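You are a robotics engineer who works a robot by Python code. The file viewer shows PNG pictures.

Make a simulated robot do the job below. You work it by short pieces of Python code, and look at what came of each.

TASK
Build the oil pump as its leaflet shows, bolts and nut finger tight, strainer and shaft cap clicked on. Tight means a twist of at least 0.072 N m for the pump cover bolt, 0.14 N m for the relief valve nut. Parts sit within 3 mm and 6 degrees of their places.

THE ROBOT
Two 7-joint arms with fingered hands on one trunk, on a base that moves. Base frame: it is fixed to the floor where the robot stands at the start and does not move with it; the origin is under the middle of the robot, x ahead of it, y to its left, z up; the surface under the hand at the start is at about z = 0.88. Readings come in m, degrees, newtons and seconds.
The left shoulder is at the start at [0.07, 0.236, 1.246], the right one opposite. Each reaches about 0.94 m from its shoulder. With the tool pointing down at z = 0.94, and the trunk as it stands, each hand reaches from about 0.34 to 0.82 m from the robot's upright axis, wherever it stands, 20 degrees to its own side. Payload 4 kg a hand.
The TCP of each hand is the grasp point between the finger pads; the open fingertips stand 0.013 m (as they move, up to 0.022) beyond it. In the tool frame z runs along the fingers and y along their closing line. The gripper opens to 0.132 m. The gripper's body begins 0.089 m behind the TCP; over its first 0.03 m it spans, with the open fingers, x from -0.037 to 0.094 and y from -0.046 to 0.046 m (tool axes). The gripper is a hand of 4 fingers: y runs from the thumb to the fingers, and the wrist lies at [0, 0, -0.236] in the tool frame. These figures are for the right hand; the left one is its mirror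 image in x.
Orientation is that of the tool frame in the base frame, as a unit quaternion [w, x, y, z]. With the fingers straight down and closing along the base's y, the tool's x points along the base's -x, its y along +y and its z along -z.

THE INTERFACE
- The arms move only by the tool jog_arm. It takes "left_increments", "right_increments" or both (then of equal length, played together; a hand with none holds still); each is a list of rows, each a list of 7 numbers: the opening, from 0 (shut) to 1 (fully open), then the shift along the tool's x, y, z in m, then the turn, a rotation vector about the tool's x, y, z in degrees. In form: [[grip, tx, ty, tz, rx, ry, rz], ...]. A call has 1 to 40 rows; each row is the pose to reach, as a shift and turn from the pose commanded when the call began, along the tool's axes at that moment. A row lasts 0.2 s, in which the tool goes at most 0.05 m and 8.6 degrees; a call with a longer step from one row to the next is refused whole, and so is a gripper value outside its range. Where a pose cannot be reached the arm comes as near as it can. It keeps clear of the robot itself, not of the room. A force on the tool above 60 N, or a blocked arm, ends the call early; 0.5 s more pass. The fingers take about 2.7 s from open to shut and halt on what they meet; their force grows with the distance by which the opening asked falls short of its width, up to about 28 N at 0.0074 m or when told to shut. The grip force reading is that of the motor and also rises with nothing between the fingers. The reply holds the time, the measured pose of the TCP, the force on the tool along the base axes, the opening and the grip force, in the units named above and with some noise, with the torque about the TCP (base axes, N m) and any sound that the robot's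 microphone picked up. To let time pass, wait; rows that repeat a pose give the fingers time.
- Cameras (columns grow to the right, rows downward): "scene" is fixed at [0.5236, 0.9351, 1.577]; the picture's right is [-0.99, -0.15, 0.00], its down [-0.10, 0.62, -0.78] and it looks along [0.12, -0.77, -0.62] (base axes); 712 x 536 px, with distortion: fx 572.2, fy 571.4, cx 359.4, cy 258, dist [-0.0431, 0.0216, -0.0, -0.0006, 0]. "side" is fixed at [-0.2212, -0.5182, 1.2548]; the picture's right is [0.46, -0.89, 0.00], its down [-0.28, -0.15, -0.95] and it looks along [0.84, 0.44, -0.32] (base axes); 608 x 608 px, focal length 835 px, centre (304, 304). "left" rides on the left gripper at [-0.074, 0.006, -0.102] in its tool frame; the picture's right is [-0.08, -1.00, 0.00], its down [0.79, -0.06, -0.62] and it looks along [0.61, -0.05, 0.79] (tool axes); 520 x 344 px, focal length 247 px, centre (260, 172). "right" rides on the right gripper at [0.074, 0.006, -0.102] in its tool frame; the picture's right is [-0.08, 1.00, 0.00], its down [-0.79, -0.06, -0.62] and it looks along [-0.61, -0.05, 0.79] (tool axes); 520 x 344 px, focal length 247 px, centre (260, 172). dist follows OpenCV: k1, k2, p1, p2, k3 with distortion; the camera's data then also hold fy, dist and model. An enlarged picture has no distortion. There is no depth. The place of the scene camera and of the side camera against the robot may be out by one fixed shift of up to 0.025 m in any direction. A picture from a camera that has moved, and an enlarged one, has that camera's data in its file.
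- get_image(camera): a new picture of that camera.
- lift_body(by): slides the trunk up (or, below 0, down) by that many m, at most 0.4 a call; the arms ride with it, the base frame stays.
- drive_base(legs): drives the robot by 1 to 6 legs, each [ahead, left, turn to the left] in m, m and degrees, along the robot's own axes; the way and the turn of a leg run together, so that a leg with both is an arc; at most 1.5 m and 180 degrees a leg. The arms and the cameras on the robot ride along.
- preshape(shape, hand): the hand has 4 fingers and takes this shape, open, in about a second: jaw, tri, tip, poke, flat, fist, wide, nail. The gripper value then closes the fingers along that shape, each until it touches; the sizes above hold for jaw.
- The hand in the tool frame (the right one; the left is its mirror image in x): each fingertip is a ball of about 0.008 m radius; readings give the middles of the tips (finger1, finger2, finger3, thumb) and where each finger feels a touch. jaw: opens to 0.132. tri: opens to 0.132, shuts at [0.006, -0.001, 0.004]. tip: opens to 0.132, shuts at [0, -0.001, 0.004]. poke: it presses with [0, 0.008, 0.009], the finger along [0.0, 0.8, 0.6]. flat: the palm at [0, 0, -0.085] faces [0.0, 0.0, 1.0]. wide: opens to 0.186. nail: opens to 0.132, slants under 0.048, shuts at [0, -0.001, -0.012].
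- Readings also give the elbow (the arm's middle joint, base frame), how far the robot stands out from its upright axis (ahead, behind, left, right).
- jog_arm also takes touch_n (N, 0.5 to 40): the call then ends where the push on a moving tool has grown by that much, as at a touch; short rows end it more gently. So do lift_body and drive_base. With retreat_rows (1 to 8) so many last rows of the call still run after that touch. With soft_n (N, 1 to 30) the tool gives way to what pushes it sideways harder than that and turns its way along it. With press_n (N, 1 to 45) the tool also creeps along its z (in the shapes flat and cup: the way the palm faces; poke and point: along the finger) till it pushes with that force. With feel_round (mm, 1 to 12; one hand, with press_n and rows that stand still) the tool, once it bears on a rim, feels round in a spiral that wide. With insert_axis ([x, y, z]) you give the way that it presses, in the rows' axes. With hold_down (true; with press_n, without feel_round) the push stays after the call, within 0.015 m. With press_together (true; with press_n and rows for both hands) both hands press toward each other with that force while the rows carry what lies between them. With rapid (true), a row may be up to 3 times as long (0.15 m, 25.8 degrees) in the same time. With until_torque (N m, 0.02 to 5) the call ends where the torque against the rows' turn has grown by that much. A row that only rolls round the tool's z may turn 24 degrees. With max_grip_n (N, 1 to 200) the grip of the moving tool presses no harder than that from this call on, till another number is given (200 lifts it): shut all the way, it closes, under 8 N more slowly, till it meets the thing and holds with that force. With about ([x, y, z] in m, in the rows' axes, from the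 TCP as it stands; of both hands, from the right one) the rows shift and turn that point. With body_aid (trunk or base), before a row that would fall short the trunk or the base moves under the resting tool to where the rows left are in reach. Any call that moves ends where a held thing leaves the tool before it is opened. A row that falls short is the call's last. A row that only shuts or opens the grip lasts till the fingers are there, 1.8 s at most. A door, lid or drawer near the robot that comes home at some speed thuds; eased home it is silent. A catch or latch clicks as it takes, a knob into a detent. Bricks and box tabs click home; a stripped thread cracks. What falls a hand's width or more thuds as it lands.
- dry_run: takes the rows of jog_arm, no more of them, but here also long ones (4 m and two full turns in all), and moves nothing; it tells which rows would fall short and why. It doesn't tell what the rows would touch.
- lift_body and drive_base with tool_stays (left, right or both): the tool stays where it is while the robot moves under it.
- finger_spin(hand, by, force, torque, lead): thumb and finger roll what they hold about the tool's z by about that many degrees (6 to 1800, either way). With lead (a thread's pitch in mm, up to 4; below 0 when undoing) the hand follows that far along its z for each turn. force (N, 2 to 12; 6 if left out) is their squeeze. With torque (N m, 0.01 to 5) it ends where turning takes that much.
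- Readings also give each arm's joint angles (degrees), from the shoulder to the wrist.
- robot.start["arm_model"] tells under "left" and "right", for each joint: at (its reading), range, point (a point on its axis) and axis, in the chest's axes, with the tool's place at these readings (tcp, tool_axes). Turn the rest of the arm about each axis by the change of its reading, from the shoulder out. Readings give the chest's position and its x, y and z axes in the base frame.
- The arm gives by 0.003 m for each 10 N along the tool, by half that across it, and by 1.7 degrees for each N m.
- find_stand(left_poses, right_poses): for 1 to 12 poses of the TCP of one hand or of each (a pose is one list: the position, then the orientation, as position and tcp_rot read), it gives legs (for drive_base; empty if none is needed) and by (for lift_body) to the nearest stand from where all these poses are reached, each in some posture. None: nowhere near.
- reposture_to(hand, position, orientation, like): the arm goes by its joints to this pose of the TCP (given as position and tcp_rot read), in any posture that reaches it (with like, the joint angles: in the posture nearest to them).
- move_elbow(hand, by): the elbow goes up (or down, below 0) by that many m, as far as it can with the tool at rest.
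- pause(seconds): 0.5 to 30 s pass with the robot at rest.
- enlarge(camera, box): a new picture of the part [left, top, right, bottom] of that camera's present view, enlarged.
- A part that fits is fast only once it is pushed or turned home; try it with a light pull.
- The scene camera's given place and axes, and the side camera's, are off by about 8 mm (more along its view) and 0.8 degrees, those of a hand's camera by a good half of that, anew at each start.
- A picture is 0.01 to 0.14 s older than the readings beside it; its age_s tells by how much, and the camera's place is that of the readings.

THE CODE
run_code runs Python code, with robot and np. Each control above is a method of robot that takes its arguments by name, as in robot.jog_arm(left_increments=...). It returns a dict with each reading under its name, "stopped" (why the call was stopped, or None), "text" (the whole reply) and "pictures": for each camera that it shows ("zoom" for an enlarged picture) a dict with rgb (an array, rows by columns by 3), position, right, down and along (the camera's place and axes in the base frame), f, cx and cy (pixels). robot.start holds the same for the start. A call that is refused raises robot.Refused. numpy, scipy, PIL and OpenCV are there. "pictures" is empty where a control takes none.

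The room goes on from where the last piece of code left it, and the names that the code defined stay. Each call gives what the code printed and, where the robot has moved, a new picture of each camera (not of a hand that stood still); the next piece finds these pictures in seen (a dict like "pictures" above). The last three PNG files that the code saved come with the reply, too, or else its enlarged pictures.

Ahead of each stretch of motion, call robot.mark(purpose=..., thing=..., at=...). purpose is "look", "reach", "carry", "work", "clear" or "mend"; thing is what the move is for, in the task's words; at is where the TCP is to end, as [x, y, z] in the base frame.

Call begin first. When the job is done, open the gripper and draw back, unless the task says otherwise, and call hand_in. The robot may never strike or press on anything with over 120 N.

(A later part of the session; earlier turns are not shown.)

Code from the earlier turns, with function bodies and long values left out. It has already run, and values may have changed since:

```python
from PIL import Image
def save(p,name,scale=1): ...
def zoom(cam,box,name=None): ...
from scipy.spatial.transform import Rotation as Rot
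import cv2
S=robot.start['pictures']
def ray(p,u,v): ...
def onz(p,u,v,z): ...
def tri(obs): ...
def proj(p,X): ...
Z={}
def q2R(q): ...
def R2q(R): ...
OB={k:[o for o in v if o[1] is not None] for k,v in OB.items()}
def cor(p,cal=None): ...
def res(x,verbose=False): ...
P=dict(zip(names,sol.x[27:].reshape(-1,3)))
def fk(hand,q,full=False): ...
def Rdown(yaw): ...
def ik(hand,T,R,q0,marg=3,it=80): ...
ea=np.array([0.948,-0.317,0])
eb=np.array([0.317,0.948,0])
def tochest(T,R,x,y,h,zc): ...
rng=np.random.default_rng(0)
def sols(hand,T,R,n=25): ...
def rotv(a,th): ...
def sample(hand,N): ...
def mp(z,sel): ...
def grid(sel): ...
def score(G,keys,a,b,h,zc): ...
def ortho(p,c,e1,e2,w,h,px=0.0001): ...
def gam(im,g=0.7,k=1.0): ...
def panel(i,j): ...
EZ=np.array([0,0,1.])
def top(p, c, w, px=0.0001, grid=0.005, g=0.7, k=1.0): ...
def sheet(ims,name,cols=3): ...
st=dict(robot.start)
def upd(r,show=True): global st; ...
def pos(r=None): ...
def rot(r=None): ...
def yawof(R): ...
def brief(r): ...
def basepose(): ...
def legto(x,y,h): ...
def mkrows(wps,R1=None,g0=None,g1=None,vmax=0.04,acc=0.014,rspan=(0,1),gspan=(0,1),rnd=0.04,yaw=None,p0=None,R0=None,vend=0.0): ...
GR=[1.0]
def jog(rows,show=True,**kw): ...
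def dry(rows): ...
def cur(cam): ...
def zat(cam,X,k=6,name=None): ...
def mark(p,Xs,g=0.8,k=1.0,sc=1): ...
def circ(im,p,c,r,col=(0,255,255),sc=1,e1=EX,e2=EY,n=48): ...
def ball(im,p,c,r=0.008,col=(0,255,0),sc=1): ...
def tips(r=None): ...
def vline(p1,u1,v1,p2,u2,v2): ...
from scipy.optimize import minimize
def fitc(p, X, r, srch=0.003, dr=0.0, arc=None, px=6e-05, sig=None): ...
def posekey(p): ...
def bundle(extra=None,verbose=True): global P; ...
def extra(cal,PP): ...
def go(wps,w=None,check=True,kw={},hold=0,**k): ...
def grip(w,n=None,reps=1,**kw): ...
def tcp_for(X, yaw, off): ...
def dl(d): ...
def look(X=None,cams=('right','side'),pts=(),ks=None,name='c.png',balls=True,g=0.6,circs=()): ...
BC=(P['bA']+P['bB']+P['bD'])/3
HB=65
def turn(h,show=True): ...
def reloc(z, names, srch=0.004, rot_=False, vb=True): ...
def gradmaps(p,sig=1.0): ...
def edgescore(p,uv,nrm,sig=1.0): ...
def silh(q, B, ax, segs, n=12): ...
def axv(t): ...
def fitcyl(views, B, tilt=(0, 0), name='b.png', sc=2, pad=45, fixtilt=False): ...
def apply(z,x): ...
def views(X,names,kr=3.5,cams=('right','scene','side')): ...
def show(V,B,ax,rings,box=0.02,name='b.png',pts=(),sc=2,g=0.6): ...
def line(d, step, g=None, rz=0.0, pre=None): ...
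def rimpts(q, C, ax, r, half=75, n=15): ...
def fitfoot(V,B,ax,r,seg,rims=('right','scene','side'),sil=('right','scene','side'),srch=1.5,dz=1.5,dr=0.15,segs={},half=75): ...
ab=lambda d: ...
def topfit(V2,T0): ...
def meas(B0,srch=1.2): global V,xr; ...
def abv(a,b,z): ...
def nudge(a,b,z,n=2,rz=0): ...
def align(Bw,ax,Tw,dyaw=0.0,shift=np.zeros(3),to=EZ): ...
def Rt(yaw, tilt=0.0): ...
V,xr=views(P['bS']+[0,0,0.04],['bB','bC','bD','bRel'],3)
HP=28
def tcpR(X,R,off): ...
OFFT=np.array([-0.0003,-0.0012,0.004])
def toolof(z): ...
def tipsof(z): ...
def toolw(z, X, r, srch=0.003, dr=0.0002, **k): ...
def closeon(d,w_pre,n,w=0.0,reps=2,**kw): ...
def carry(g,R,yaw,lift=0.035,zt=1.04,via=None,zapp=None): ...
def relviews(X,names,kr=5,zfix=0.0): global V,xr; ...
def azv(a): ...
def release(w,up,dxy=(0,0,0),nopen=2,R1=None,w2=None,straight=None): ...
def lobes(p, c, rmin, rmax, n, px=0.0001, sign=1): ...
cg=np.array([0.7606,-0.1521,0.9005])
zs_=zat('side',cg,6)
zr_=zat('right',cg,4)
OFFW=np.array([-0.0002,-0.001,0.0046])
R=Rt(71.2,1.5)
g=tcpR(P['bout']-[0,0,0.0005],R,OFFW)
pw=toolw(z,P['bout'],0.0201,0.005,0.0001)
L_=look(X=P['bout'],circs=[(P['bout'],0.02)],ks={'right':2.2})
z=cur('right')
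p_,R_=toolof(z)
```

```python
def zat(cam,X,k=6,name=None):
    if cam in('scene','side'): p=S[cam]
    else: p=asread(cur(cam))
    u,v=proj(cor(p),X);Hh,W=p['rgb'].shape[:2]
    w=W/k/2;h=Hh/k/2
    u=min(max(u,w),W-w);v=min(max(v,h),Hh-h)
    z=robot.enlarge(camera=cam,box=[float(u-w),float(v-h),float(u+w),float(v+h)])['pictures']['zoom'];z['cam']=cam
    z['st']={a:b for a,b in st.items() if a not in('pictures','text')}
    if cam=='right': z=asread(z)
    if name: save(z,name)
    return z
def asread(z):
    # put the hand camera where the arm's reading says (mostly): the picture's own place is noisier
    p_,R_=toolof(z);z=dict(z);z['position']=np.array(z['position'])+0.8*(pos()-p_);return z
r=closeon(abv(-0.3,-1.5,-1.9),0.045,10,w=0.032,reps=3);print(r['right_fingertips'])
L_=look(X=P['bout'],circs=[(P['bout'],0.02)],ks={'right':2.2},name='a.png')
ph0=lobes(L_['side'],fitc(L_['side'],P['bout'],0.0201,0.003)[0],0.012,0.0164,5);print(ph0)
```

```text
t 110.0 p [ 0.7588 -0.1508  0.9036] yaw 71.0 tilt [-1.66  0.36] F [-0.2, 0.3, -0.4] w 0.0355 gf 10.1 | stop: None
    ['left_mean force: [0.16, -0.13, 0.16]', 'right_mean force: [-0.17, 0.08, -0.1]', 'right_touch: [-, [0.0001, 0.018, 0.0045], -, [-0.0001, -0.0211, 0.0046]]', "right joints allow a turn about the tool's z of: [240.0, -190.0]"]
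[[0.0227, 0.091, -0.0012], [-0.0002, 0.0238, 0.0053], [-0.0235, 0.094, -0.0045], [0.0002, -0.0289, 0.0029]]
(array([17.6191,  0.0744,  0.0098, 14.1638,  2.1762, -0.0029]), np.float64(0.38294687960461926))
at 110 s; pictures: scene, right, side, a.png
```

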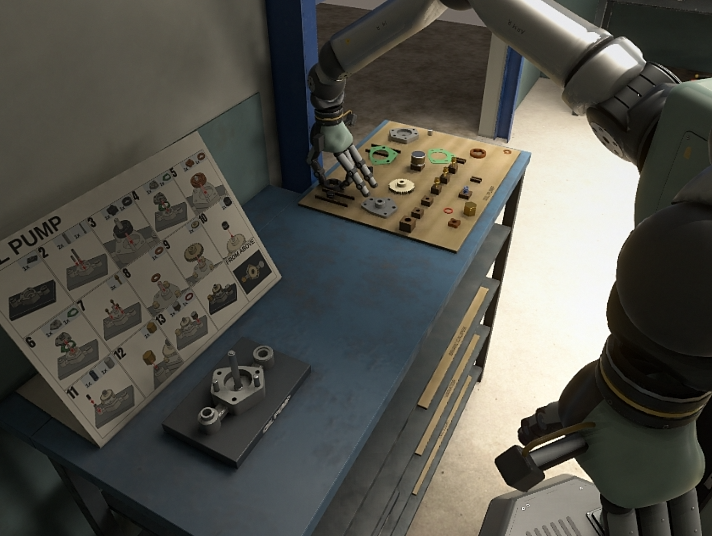

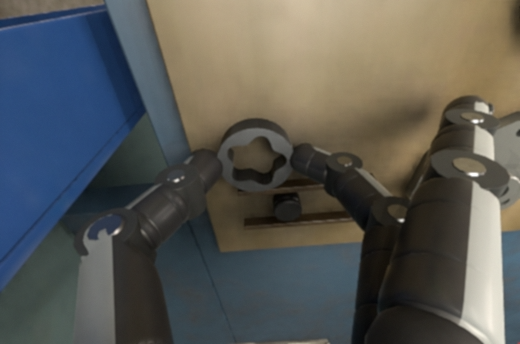

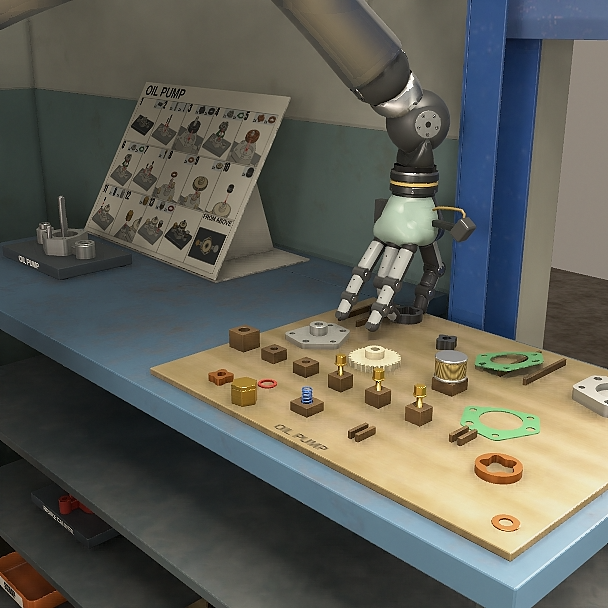

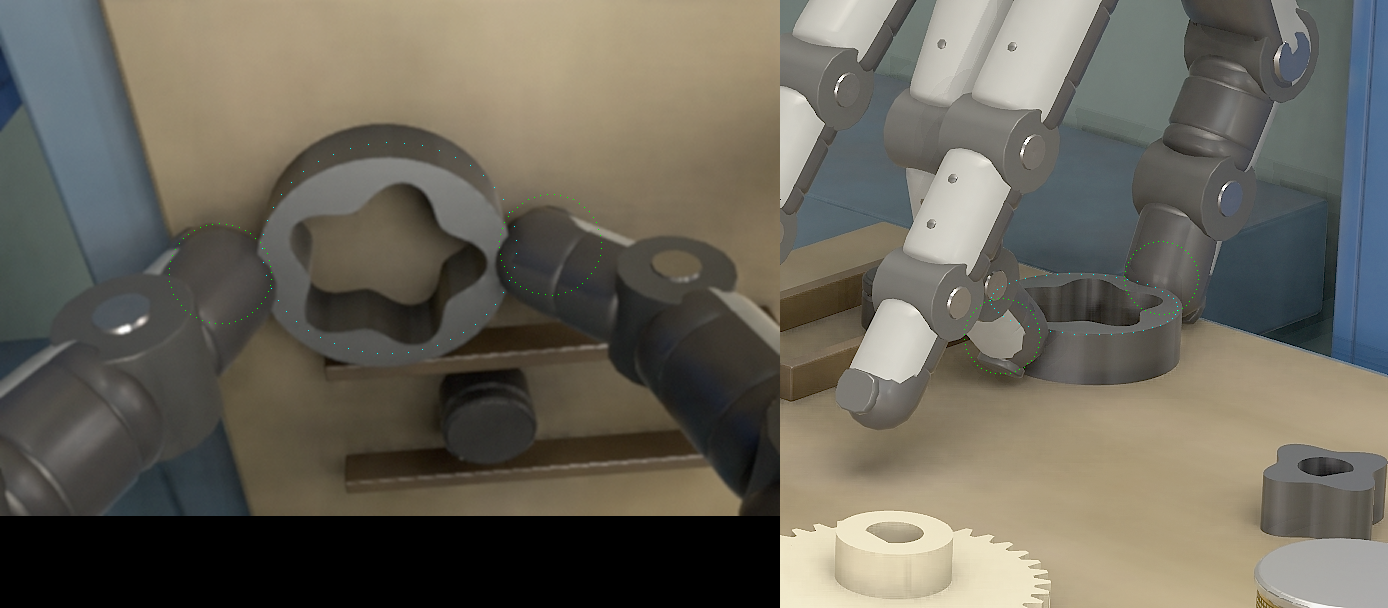

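```python
c,r_,s=fitc(Z['sc_body'],BC-0.0025*eb,0.0205,0.001,0.0004);PK=c;print('pocket',ab(c-P['bS']),r_)
AX=np.degrees(np.arctan2(*(P['bRel']-P['bStr'])[[1,0]]));print(AX)
# extra views of fixed parts for the camera fit
Z['r_y71a']=zat('right',P['cap'],4);OB['cap'].append(('r_y71a',*proj(cor(Z['r_y71a']),fitc(Z['r_y71a'],P['cap']-[0,0,0.0005],0.0079,0.004,0.0003)[0]+[0,0,0.0005])))
off=rot().T@(P['bout']-[0,0,0.012]-pos());print(off)
R=Rt(-19.4,1.6);g=tcpR(PK+[0,0,0.005],R,off*[0.5,1,1])-[0.0008,0,0]
robot.mark(purpose='carry',thing='outer rotor',at=(g-[0,0,0.008]).tolist())
def carry(g,R,yaw,zt=1.04,via=None,zapp=None,vdown=0.01):
    p=pos();b=basepose()[:2];rad=p[:2]-b;L=np.linalg.norm(rad)
    q=p.copy();q[:2]=b+rad/L*min(max(L,0.55),0.63);q[2]=zt
    if via is not None: q[:2]=via
    y0=(yawof(rot())+115)%360-115;yq=yaw-(HB-basepose()[2]);yq=float(np.clip(yq,-100,215))
    ym=y0+np.clip(yq-y0,-60,60) if L>0.7 else y0
    Rq=Rot.from_euler('z',ym-y0,degrees=True).as_matrix()@rot()
    go([p+[0,0,(zt-p[2])*0.7],q],acc=0.008,rnd=0.03,yaw=ym,R1=Rq,rspan=(0.5,1))
    turn(HB,False)
    dz=(zapp or zt)
    Lh=np.linalg.norm((g-pos())[:2]);fr=Lh/(Lh+dz-g[2])
    go([[g[0],g[1],dz],g],yaw=yaw,R1=R,rspan=(0,fr*0.9),rnd=0.015,acc=vdown,vmax=0.03)
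carry(g,R,-19.4);print(ab(pos()-g))
relviews(PK+[0,0,0.012],['bB','bD','bRel'],kr=3)
Bf,rr=fitfoot(V,PK+[0,0,0.005],EZ,0.0201,(0.001,0.007),sil=('scene','side'),srch=2.5,dz=2,dr=0.03,half=50);print(ab(Bf-PK),rr)
show(V,Bf,EZ,((0,rr),(.012,rr)),0.028,pts=[PK],sc=1.5)
```

```text
pocket [-0.07 -2.26 11.67] 0.020525
71.05368753025697
[ 0.0009 -0.002   0.015 ]
t 113.9 p [ 0.602  -0.0357  1.0412] yaw 11.2 tilt [-0.49  1.45] F [-0.6, -0.3, -0.6] w 0.0355 gf 10.1 | stop: None
    ['right_touch: [-, [0.0, 0.0178, 0.0055], -, [-0.0003, -0.0213, 0.0039]]', "right joints allow a turn about the tool's z of: [140.0, -210.0]"]
t 119.7 p [0.786  0.4497 0.9446] yaw -19.0 tilt [0.85 1.6 ] F [-0.6, -0.8, -0.1] w 0.0353 gf 10.4 | stop: None
    ['right_touch: [-, [-0.0007, 0.0167, 0.005], -, [0.0001, -0.0212, 0.0039]]', "right joints allow a turn about the tool's z of: [80.0, -290.0]"]
[-0.23  1.22 -1.73]
reloc shift mm [0.4  1.74 1.13] rot [ 0.02 -0.02 -0.1 ] res px 3.6
[1.48 1.7  3.87] 0.020098738464546077
at 120 s; pictures: scene, right, left, side, b.png
```

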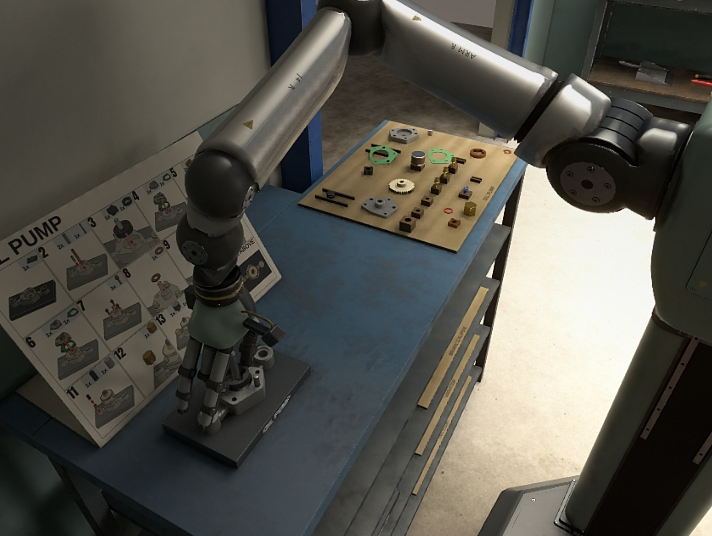

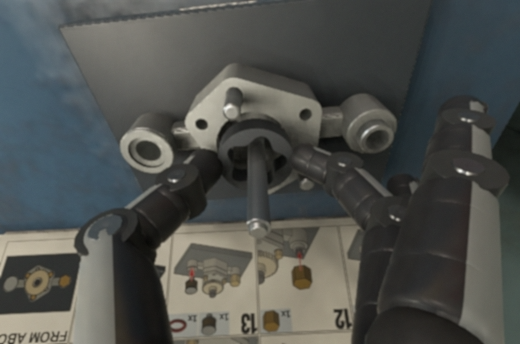

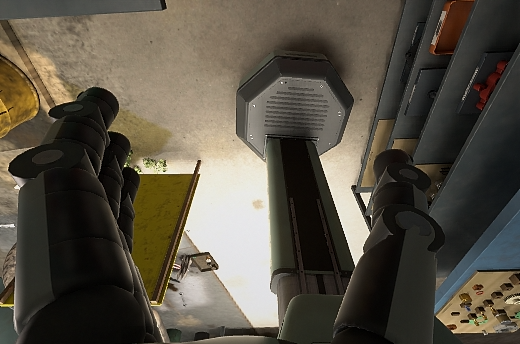

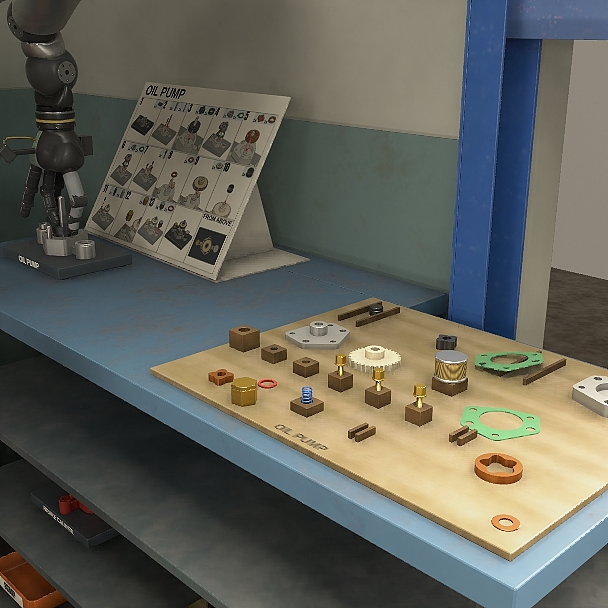

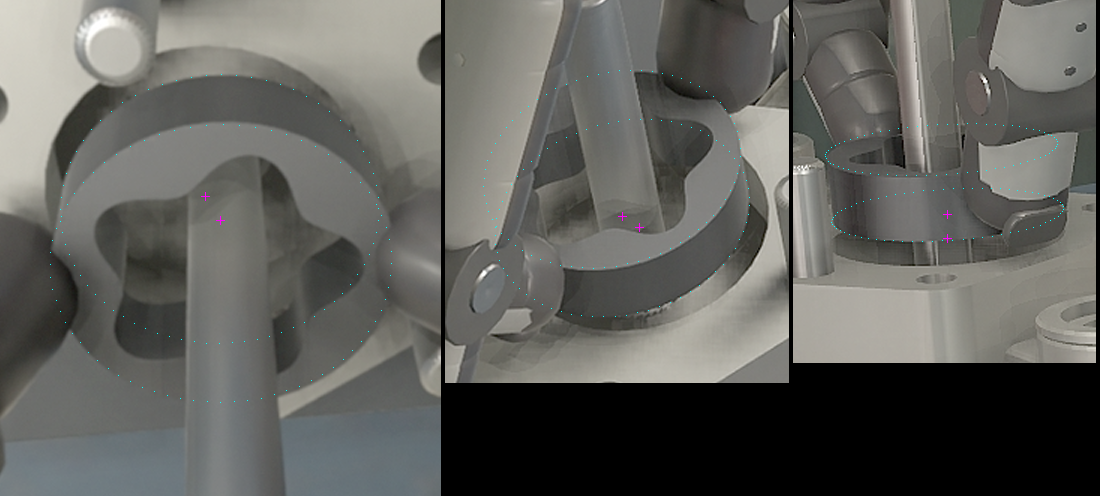

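```python
z0=pos()[2]
r=jog(line([0,0,-0.008],0.001,pre=abv(-1.5,-1.7,-1.5)),touch_n=2.5);print(pos()[2]-z0)
relviews(PK+[0,0,0.008],['bB','bD','bRel'],kr=3)
Tz=0.012+0.0039+pos()[2]-z0
def fitring(V,C,r,cams=('right','scene','side'),srch=2.0,dz=1.5,half=180,ax=EZ):
    Q={c:cor(V[c]) for c in cams}
    f=lambda x,sig=1.0:-sum(edgescore(V[c],*rimpts(Q[c],C+x*1e-3,ax,r,half,48),sig).mean() for c in cams)
    cand=[np.array([i,j,k]) for i in np.linspace(-srch,srch,9) for j in np.linspace(-srch,srch,9) for k in np.linspace(-dz,dz,7)];cand.sort(key=lambda x:f(x,1.5))
    s=min((minimize(f,x,method='Nelder-Mead',options=dict(initial_simplex=x+np.vstack([np.zeros(3),0.2*np.eye(3)]),xatol=0.01,fatol=1e-5)) for x in cand[:4]),key=lambda s:s.fun)
    return C+s.x*1e-3
Tf=fitring(V,PK+[0,0,Tz],0.0201,half=70);print(ab(Tf-PK))
show(V,Tf,EZ,((0,.0201),),0.028,pts=[PK],sc=1.5)
```

```text
t 121.9 p [0.7824 0.4477 0.9402] yaw -19.0 tilt [0.85 1.6 ] F [-0.2, 0.4, 1.5] w 0.0353 gf 10.2 | stop: stopped in row 8 (right hand): the force on the tool changed by as much as was asked; the commanded pose now lies on the row's line, as far along as the tool got
    ['right_touch: [-, [0.0005, 0.0176, 0.0052], -, [0.0009, -0.0212, 0.0041]]', "right joints allow a turn about the tool's z of: [80.0, -290.0]", "stopped in row 8 (right hand): the force on the tool changed by as much as was asked; the commanded pose now lies on the row's line, as far along as the tool got"]
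-0.0043999999999999595
reloc shift mm [1.09 1.02 1.1 ] rot [ 0.02 -0.03 -0.07] res px 3.7
[-0.47 -1.28 11.67]
at 122 s; pictures: scene, right, side, b.png
```

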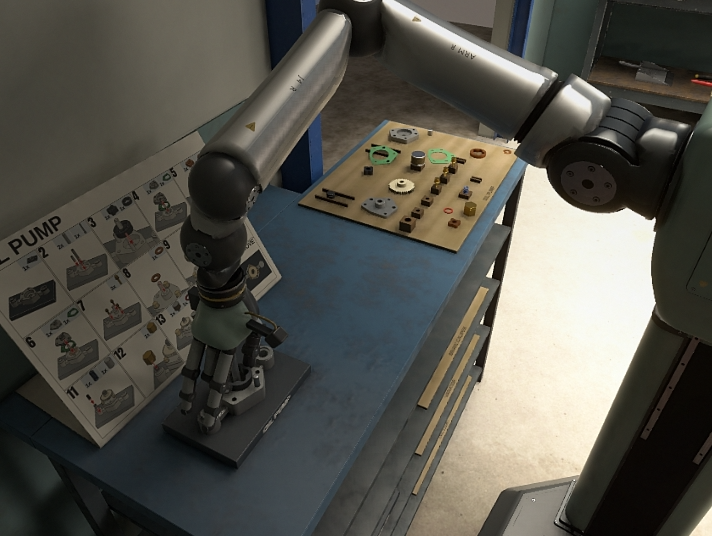

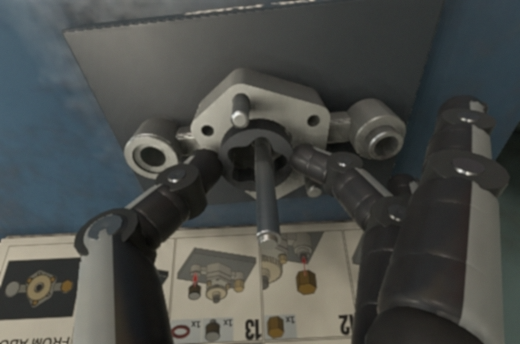

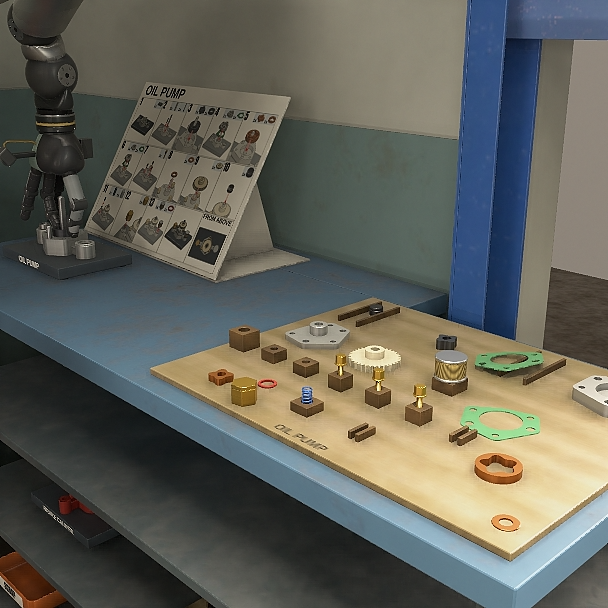

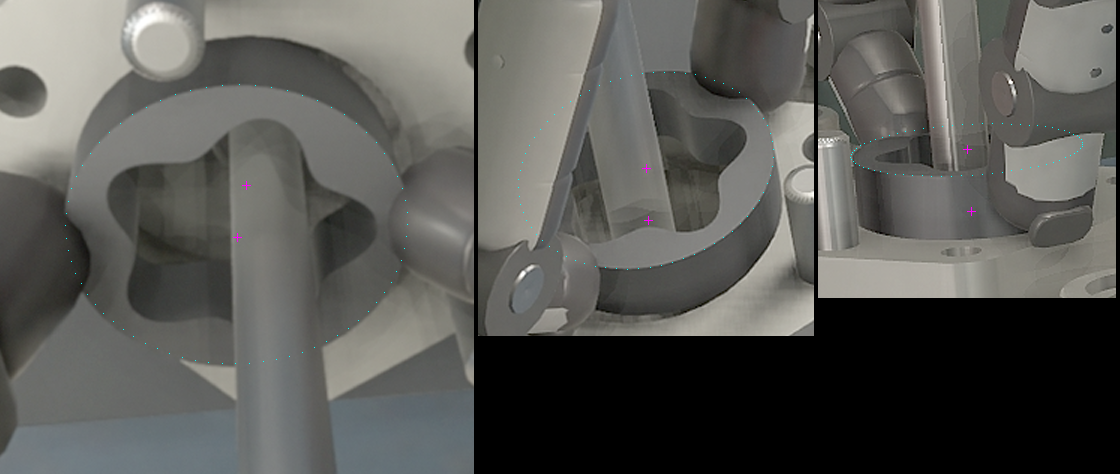

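```python
z0=pos()[2]
rows=line(abv(0.5,1.3,0),0.0003);rows+=[rows[-1]]*4
r=jog(rows,press_n=2.5,insert_axis=dl([0,0,-1]));print(pos()[2]-z0)
relviews(PK+[0,0,0.008],['bB','bD'],kr=3)
Tf=fitring(V,PK+[0,0,0.0117+pos()[2]-z0],0.0201,half=70);print(ab(Tf-PK))
show(V,Tf,EZ,((0,.0201),),0.028,pts=[PK],sc=1.5)
```

```text
t 123.8 p [0.7831 0.4482 0.9412] yaw -19.0 tilt [0.72 1.51] F [0.3, 0.7, 1.7] w 0.0353 gf 9.6 | stop: None
    ['left_mean force: [-0.03, 0.27, -0.29]', 'right_mean force: [-0.36, -0.49, 1.79]', 'right_touch: [-, [-0.0003, 0.0186, 0.005], -, [0.0007, -0.0238, 0.0053]]', "right joints allow a turn about the tool's z of: [80.0, -290.0]"]
0.0010000000000000009
reloc shift mm [ 2.23  0.9  -1.3 ] rot [0.   0.01 0.01] res px 0.2
[ 0.39 -0.04 11.56]
at 124 s; pictures: scene, side, b.png
```

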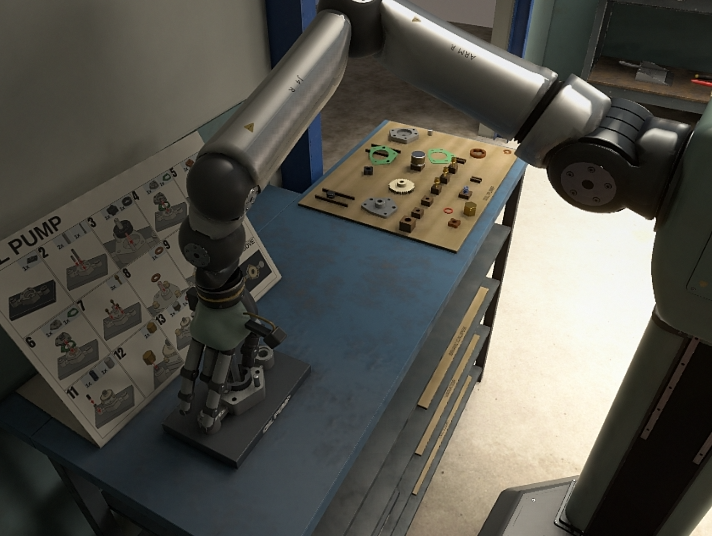

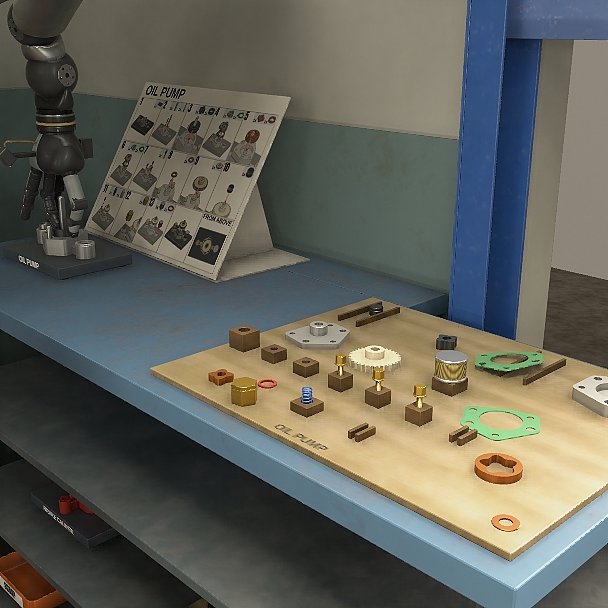

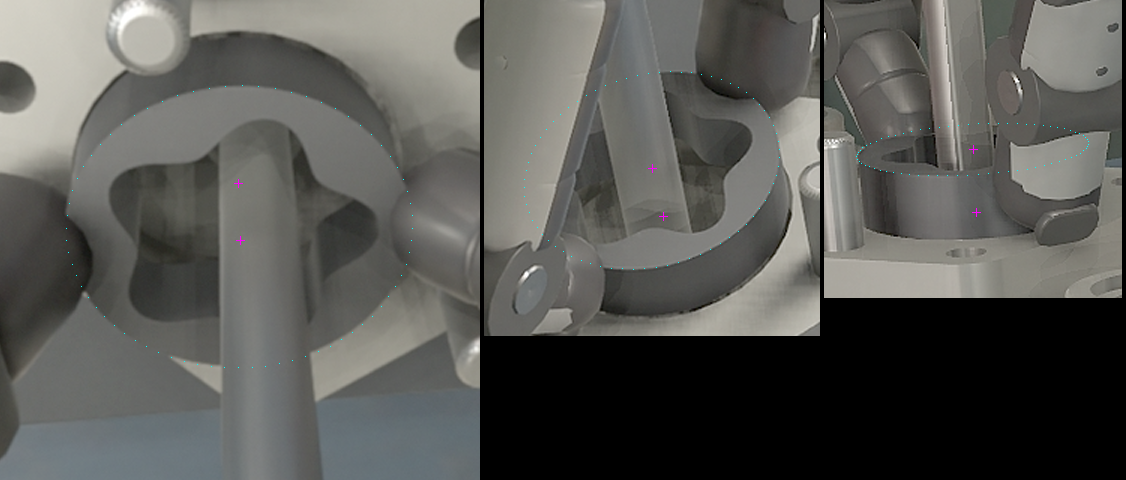

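```python
d=dl(abv(-0.3,0,0))
r=jog([[GR[0]]+d+[0,0,0],[0.046/0.132]+d+[0,0,0],[0.046/0.132]+d+[0,0,0]])
relviews(PK+[0,0,0.004],['bB','bD'],kr=3)
show(V,PK,EZ,((0,.0201),),0.028,sc=1.5)
```

```text
t 125.6 p [0.7841 0.4492 0.9389] yaw -19.0 tilt [0.85 1.6 ] F [-0.1, -0.6, 0.8] w 0.046 gf 0.1 | stop: None
    ['left_mean force: [-0.17, 0.37, -0.18]', 'right_mean force: [0.14, 0.06, 0.27]', "right joints allow a turn about the tool's z of: [80.0, -290.0]"]
reloc shift mm [ 1.24  0.64 -0.53] rot [ 0.01  0.01 -0.07] res px 0.2
at 126 s; pictures: scene, right, side, b.png
```

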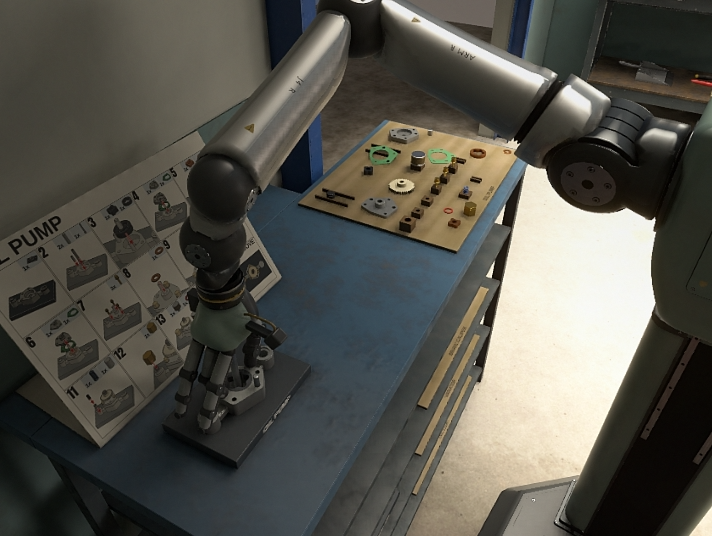

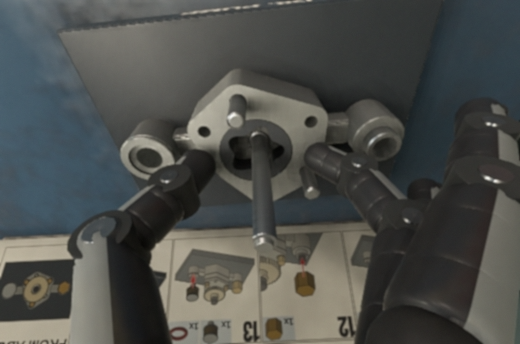

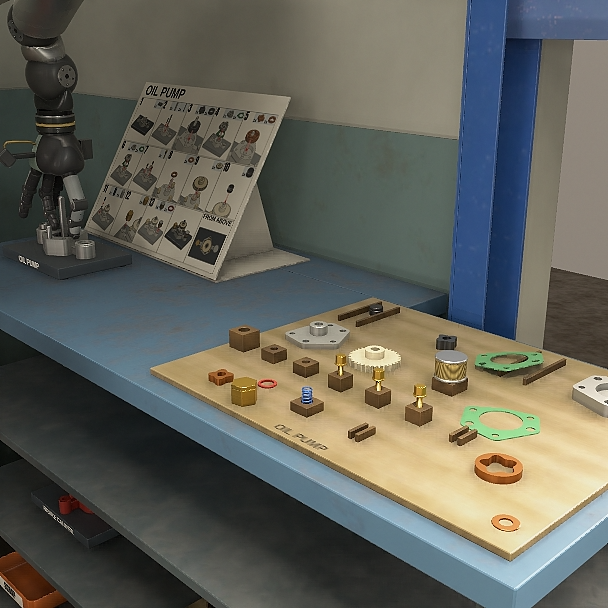

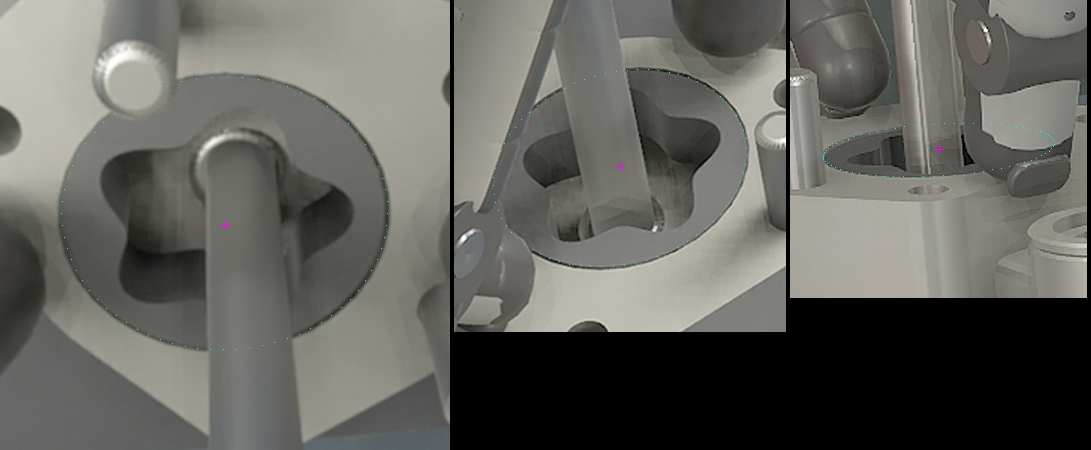

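```python
robot.mark(purpose='clear',thing='outer rotor',at=(pos()+[-0.04,-0.04,0.085]).tolist())
release(0.046,0.085,(-0.04,-0.04,0),nopen=0,w2=0.034)
zi=zat('side',P['bin'],6);ci=fitc(zi,P['bin'],0.0054,0.001)[0];li=lobes(zi,ci,0.0095,0.0138,4);print(ci,li)
ph_in=li[0][0]+180
YP=ph_in-135-90
R=Rt(YP,3.5);g=tcpR(ci+[0,0,0.001],R,OFFT)
robot.mark(purpose='reach',thing='inner rotor',at=g.tolist())
turn(HP,False)
zs=zat('scene',BC+[0,0,0.03],6);zd=zat('side',BC+[0,0,0.03],6)
print('outer',lobes(zs,fitc(zs,PK,0.0202,0.001)[0],0.012,0.0164,5))
go([g+[0,0,0.06],g],yaw=YP,R1=R,rspan=(0,0.7),rnd=0.03);print(ab(pos()-g))
z=zat('right',pos(),3)
pw=toolw(z,ci,0.0054);print(ab(g-pw))
ST=P['bS']+[0,0,0.0743]
sheet([mark(z,[ci]),top(zs,PK,0.05,0.00012),gam(cv2.resize(zd['rgb'][160:260,230:330],None,fx=4,fy=4,interpolation=cv2.INTER_CUBIC))],'c.png',3)
```

```text
t 127.7 p [0.7414 0.409  1.0248] yaw -19.1 tilt [0.76 1.73] F [-0.2, -0.4, 0.2] w 0.0348 gf 0.1 | stop: None
    ["right joints allow a turn about the tool's z of: [70.0, -280.0]"]
[ 0.691  -0.2291  0.9003] (array([51.6051, -0.114 , -0.0489, 11.4984,  2.1819,  0.0139]), np.float64(0.37554437027043325))
outer (array([71.5519,  0.0931, -0.0924, 14.2323,  2.1963, -0.0169]), np.float64(0.4336258108883273))
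t 133.1 p [ 0.6892 -0.2301  0.906 ] yaw 6.6 tilt [-0.55  3.52] F [-0.3, 0.2, 0.0] w 0.0343 gf 0.0 | stop: None
    ["right joints allow a turn about the tool's z of: [180.0, -250.0]"]
[-0.69 -2.2   0.63]
circle r 5.40 score 0.31 shift [-1.38 -0.65  0.  ]
[ 1.69  2.65 -0.5 ]
at 133 s; pictures: scene, right, left, side, c.png
```

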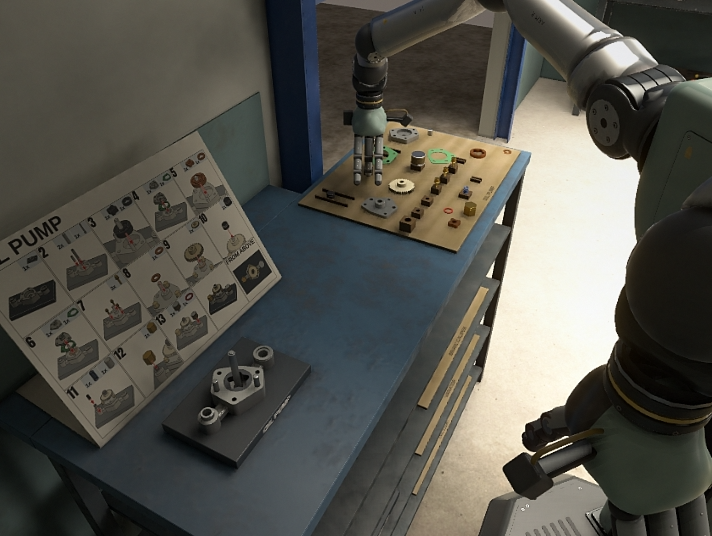

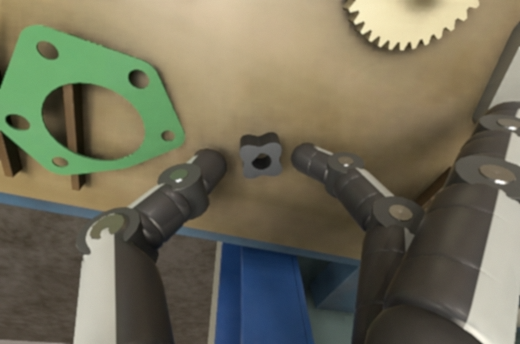

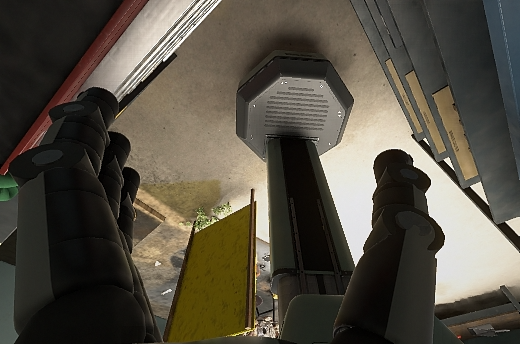

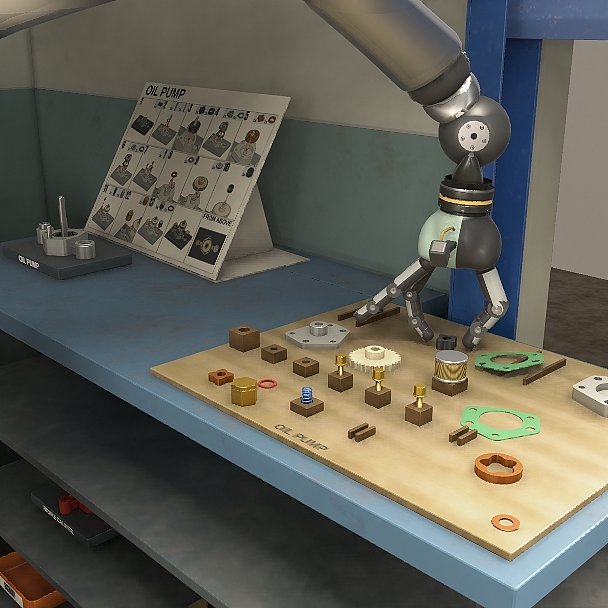

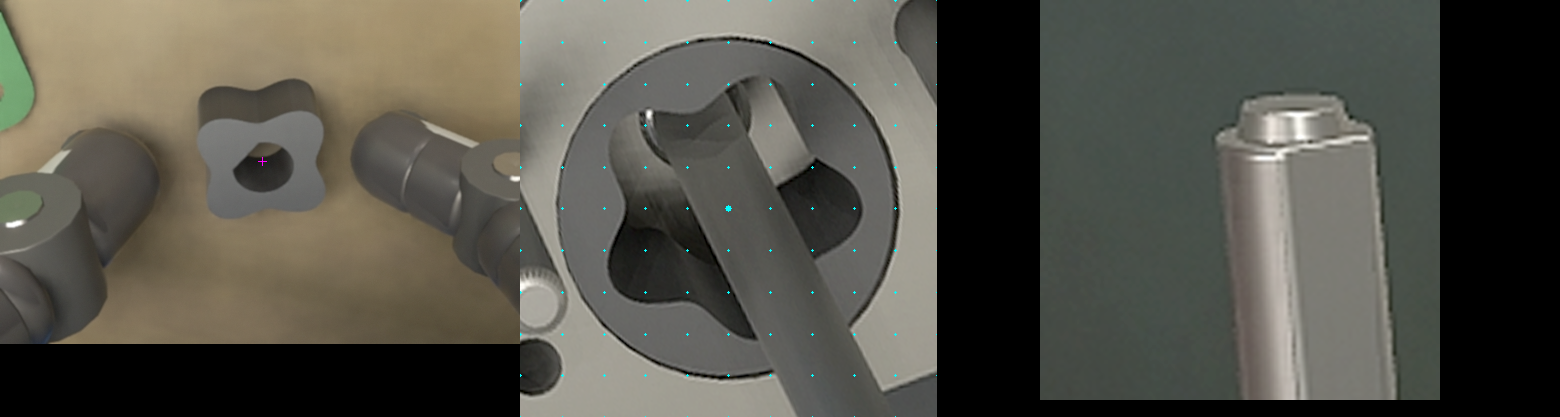

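```python
r=closeon(abv(1.3,2.5,-0.4),0.026,9,w=0.011,reps=3);print(r['right_fingertips'])
assert 0.012<r['right_grip_width']<0.022
zi=zat('side',P['bin'],6);ci=fitc(zi,P['bin'],0.0054,0.002)[0];li=lobes(zi,ci,0.0095,0.0138,4);print(ab(ci-P['bin']),li)
off=rot().T@(ci-[0,0,0.012]-pos());print(off)
YB=yawof(rot())+251.2-(li[0][0]+180);print(YB)
R=Rot.from_euler('z',YB-yawof(rot()),degrees=True).as_matrix()@rot()
g=tcpR(ST+[0,0,0.006],R,off)-[0.0012,0.0006,-0.0005]
robot.mark(purpose='carry',thing='inner rotor',at=[float(g[0]),float(g[1]),0.941])
carry(g,R,YB,zt=1.035);print(ab(pos()-g))
relviews(ST+[0,0,0.006],['bB','bA','bStr'],kr=5)
show(V,ST+[0,0,0.006],EZ,((0,.0054),(0.012,.0054),(-0.006,0.0031)),0.02,sc=1.5)
```

```text
t 135.8 p [ 0.6902 -0.2273  0.9052] yaw 6.6 tilt [-0.55  3.52] F [-0.5, 0.4, 1.4] w 0.0148 gf 8.6 | stop: None
    ['left_mean force: [-0.24, 0.13, -0.35]', 'right_mean force: [-0.13, 0.15, 0.37]', 'right_touch: [-, [-0.0008, 0.0082, 0.0055], -, [-0.0005, -0.0108, 0.0045]]', "right joints allow a turn about the tool's z of: [180.0, -250.0]"]
[[0.0234, 0.0838, 0.0005], [-0.0002, 0.0141, 0.0054], [-0.0231, 0.0892, -0.0007], [0.0, -0.0179, 0.0046]]
[ 0.8  -0.11  0.  ] (array([52.0492, -0.0508,  0.2336, 11.4295,  2.2123,  0.022 ]), np.float64(0.21136475226542023))
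[-0.0013 -0.0034  0.0167]
25.79867105008168
t 138.9 p [ 0.5474 -0.0943  1.0354] yaw -11.6 tilt [0.45 3.29] F [0.3, 0.4, -1.1] w 0.0118 gf 3.1 | stop: None
    ['right_touch: [-, [-0.0022, 0.0103, 0.014], -, [-0.0002, -0.0086, 0.0062]]', "right joints allow a turn about the tool's z of: [130.0, -220.0]"]
t 143.4 p [0.7836 0.4484 1.0121] yaw 25.8 tilt [-1.66  3.15] F [0.0, 0.7, -0.4] w 0.0119 gf 2.1 | stop: None
    ['right_touch: [-, [0.0, 0.0096, 0.014], -, [-0.0007, -0.0089, 0.0054]]', "right joints allow a turn about the tool's z of: [120.0, -240.0]"]
[ 1.   -1.53 -0.16]
reloc shift mm [ 0.13 -0.95  0.27] rot [ 0.  -0.  -0.1] res px 1.1
at 143 s; pictures: scene, right, left, side, b.png
```

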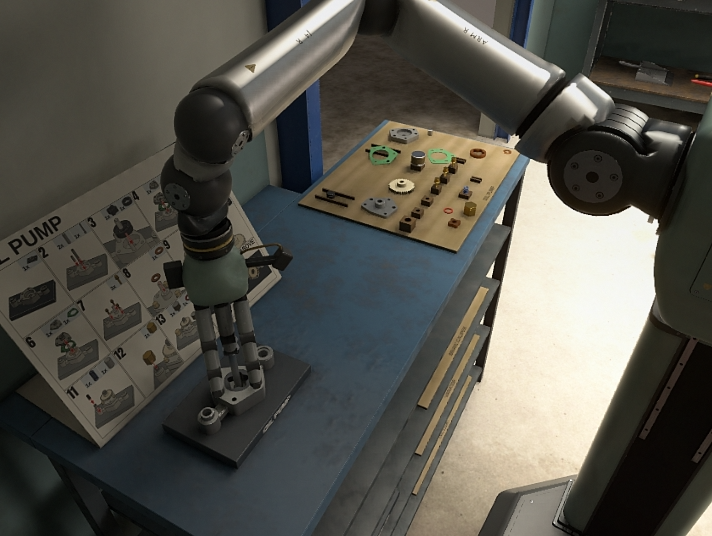

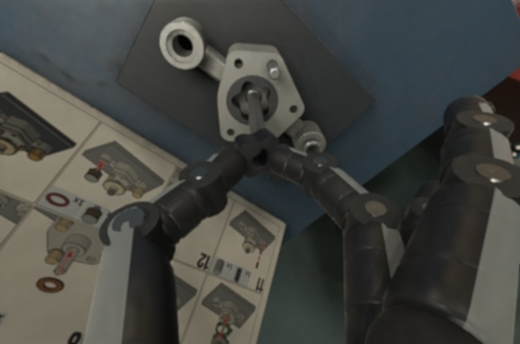

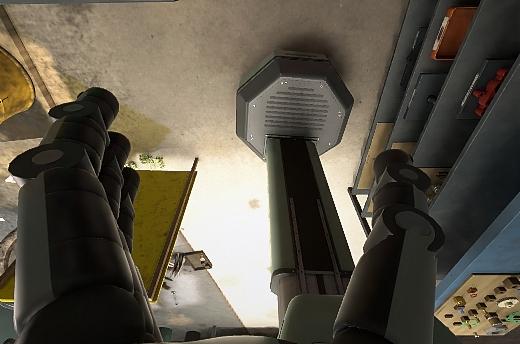

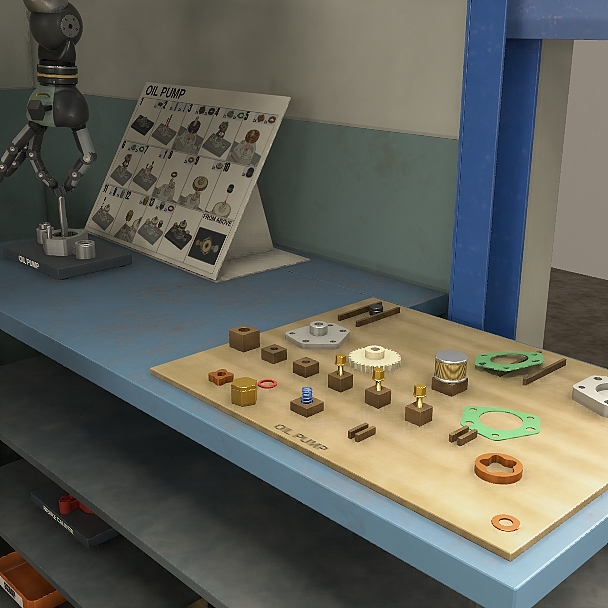

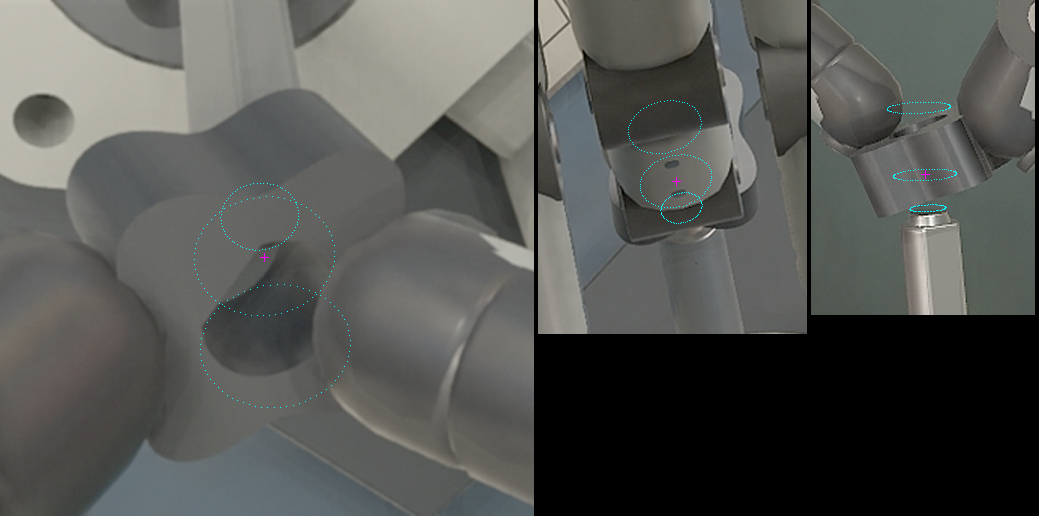

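```python
def curve(xy,z,closed=True):
    X=np.c_[xy,np.full(len(xy),z)];T=np.roll(X,-1,0)-np.roll(X,1,0);return X,T/np.linalg.norm(T,axis=1)[:,None]
def circle(r,z,c=(0,0),n=24):
    t=np.linspace(0,2*np.pi,n,endpoint=False);return curve(np.c_[c[0]+r*np.cos(t),c[1]+r*np.sin(t)],z)
def dhole(z,r=0.00545,fl=0.0041,n=36):
    t=np.linspace(0,2*np.pi,n,endpoint=False);return curve(np.c_[np.minimum(r*np.cos(t),fl),r*np.sin(t)],z)
def lobed(z,rm=0.0115,am=0.00218,k=4,n=72):
    t=np.linspace(0,2*np.pi,n,endpoint=False);r=rm+am*np.cos(k*t);return curve(np.c_[r*np.cos(t),r*np.sin(t)],z)
def mpts(q,model,C,R):
    # model: list of (X,T,kind); kind 'near' keeps only the part that faces the camera, 'far' the rest
    UV=[];N=[];cam=R.T@(q['position']-C)
    for X,T,kind in model:
        if kind in('near','far'):
            out=np.cross(T,EZ);k=(out*(cam-X)).sum(1)>0;k=k if kind=='near' else ~k;X,T=X[k],T[k]
        a=proj(q,C+X@R.T);tn=proj(q,C+(X+T*1e-4)@R.T)-a;tn/=np.linalg.norm(tn,axis=1)[:,None]+1e-12;UV.append(a);N.append(np.c_[-tn[:,1],tn[:,0]])
    return np.vstack(UV),np.vstack(N)
def fitpose(V,model,C,R,dp=(1.5,1.5,1.5),dr=(4,4,4),n=300,name='b.png',sc=1.5,cams=None,pad=25,pts=(),prior=0.0):
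    cams=cams or list(V);Q={c:cor(V[c]) for c in V};s=np.r_[dp,dr].astype(float);C=np.array(C,float)
    def pose(x): x=x*s;return C+x[:3]*1e-3,Rot.from_rotvec(np.radians(x[3:])).as_matrix()@R
    def f(x,sig):
        Cx,Rx=pose(x);return -sum(edgescore(V[c],*mpts(Q[c],model,Cx,Rx),sig).mean() for c in cams)+prior*(x**2).sum()
    cand=[np.zeros(6)]+list(rng.uniform(-1,1,(n,6)));cand.sort(key=lambda x:f(x,2.5));res=[]
    for x in cand[:4]:
        for sig,h in((2.5,0.25),(1.0,0.1)):
            o=minimize(f,x,args=(sig,),method='Nelder-Mead',options=dict(initial_simplex=x+np.vstack([np.zeros(6),h*np.eye(6)]),xatol=0.01,fatol=1e-4,maxfev=350));x=o.x
        res.append(o)
    o=min(res,key=lambda o:o.fun);Cf,Rf=pose(o.x)
    if name: drawpose(V,model,Cf,Rf,name,sc,pad,pts)
    return Cf,Rf
def drawpose(V,model,Cf,Rf,name='b.png',sc=1.5,pad=25,pts=()):
    ims=[]
    for c in V:
        im=mark(V[c],pts,0.55,sc=sc);uv,_=mpts(cor(V[c]),model,Cf,Rf)
        for u,v in uv*sc-0.5:
            if 0<=u<im.shape[1]-1 and 0<=v<im.shape[0]-1: im[int(round(v)),int(round(u))]=(0,255,255);im[int(round(v)),int(round(u))+1 if u<im.shape[1]-2 else 0]=(0,255,255)
        lo=np.maximum((uv.min(0)-pad)*sc,0).astype(int);hi=((uv.max(0)+pad)*sc).astype(int);ims.append(im[lo[1]:hi[1],lo[0]:hi[0]])
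    Hh=max(i.shape[0] for i in ims)
    Image.fromarray(np.hstack([np.pad(i,((0,Hh-i.shape[0]),(0,4),(0,0))) for i in ims])).save(name)
def Rz(a): return Rot.from_euler('z',a,degrees=True).as_matrix()
def lean(az,deg): return Rot.from_rotvec(np.cross(EZ,azv(az))*np.radians(deg)).as_matrix()
def desc(C,R,ref):
    z=R[:,2];Rl=Rot.from_rotvec(np.cross(z,EZ)).as_matrix()@R
    print('at',ab(C-ref),'lean %.1f toward %.0f'%(np.degrees(np.arccos(z[2])),np.degrees(np.arctan2(z[1],z[0]))),'turn %.1f'%(np.degrees(np.arctan2(Rl[1,0],Rl[0,0]))%360))
def inner(h): return [(*lobed(h),'all'),(*dhole(h),'all'),(*lobed(0),'near')]
V.pop('scene',None)
Cf,Rf=fitpose(V,inner(0.012),ST+[0,0,0.0025]-0.001*azv(116),lean(120,18)@Rz(251),dp=(2.5,2.5,1.5),dr=(7,7,8),n=1500,pts=[ST],pad=40)
desc(Cf,Rf,ST)
```

```text
at [ 2.71 -3.85  3.25] lean 24.6 toward 110 turn 246.8
at 143 s; pictures: b.png
```

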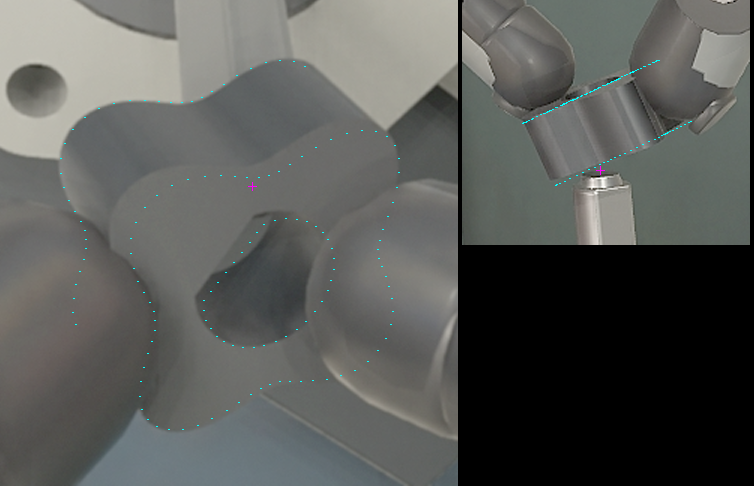

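```python
def inner2(h):
    X,T=lobed(0);t=np.linspace(0.1,0.9,8);E=[]
    return inner(h)
C2,R2=fitpose(V,inner(0.012),ST+abv(2,-3,3),lean(116,19)@Rz(248),dp=(1.5,1.5,1.0),dr=(2,2,5),n=1500,pts=[ST],pad=40,prior=0.01,sc=2)
desc(C2,R2,ST)
```

```text
at [ 2.28 -3.14  3.62] lean 19.4 toward 125 turn 251.1
at 143 s; pictures: b.png
```

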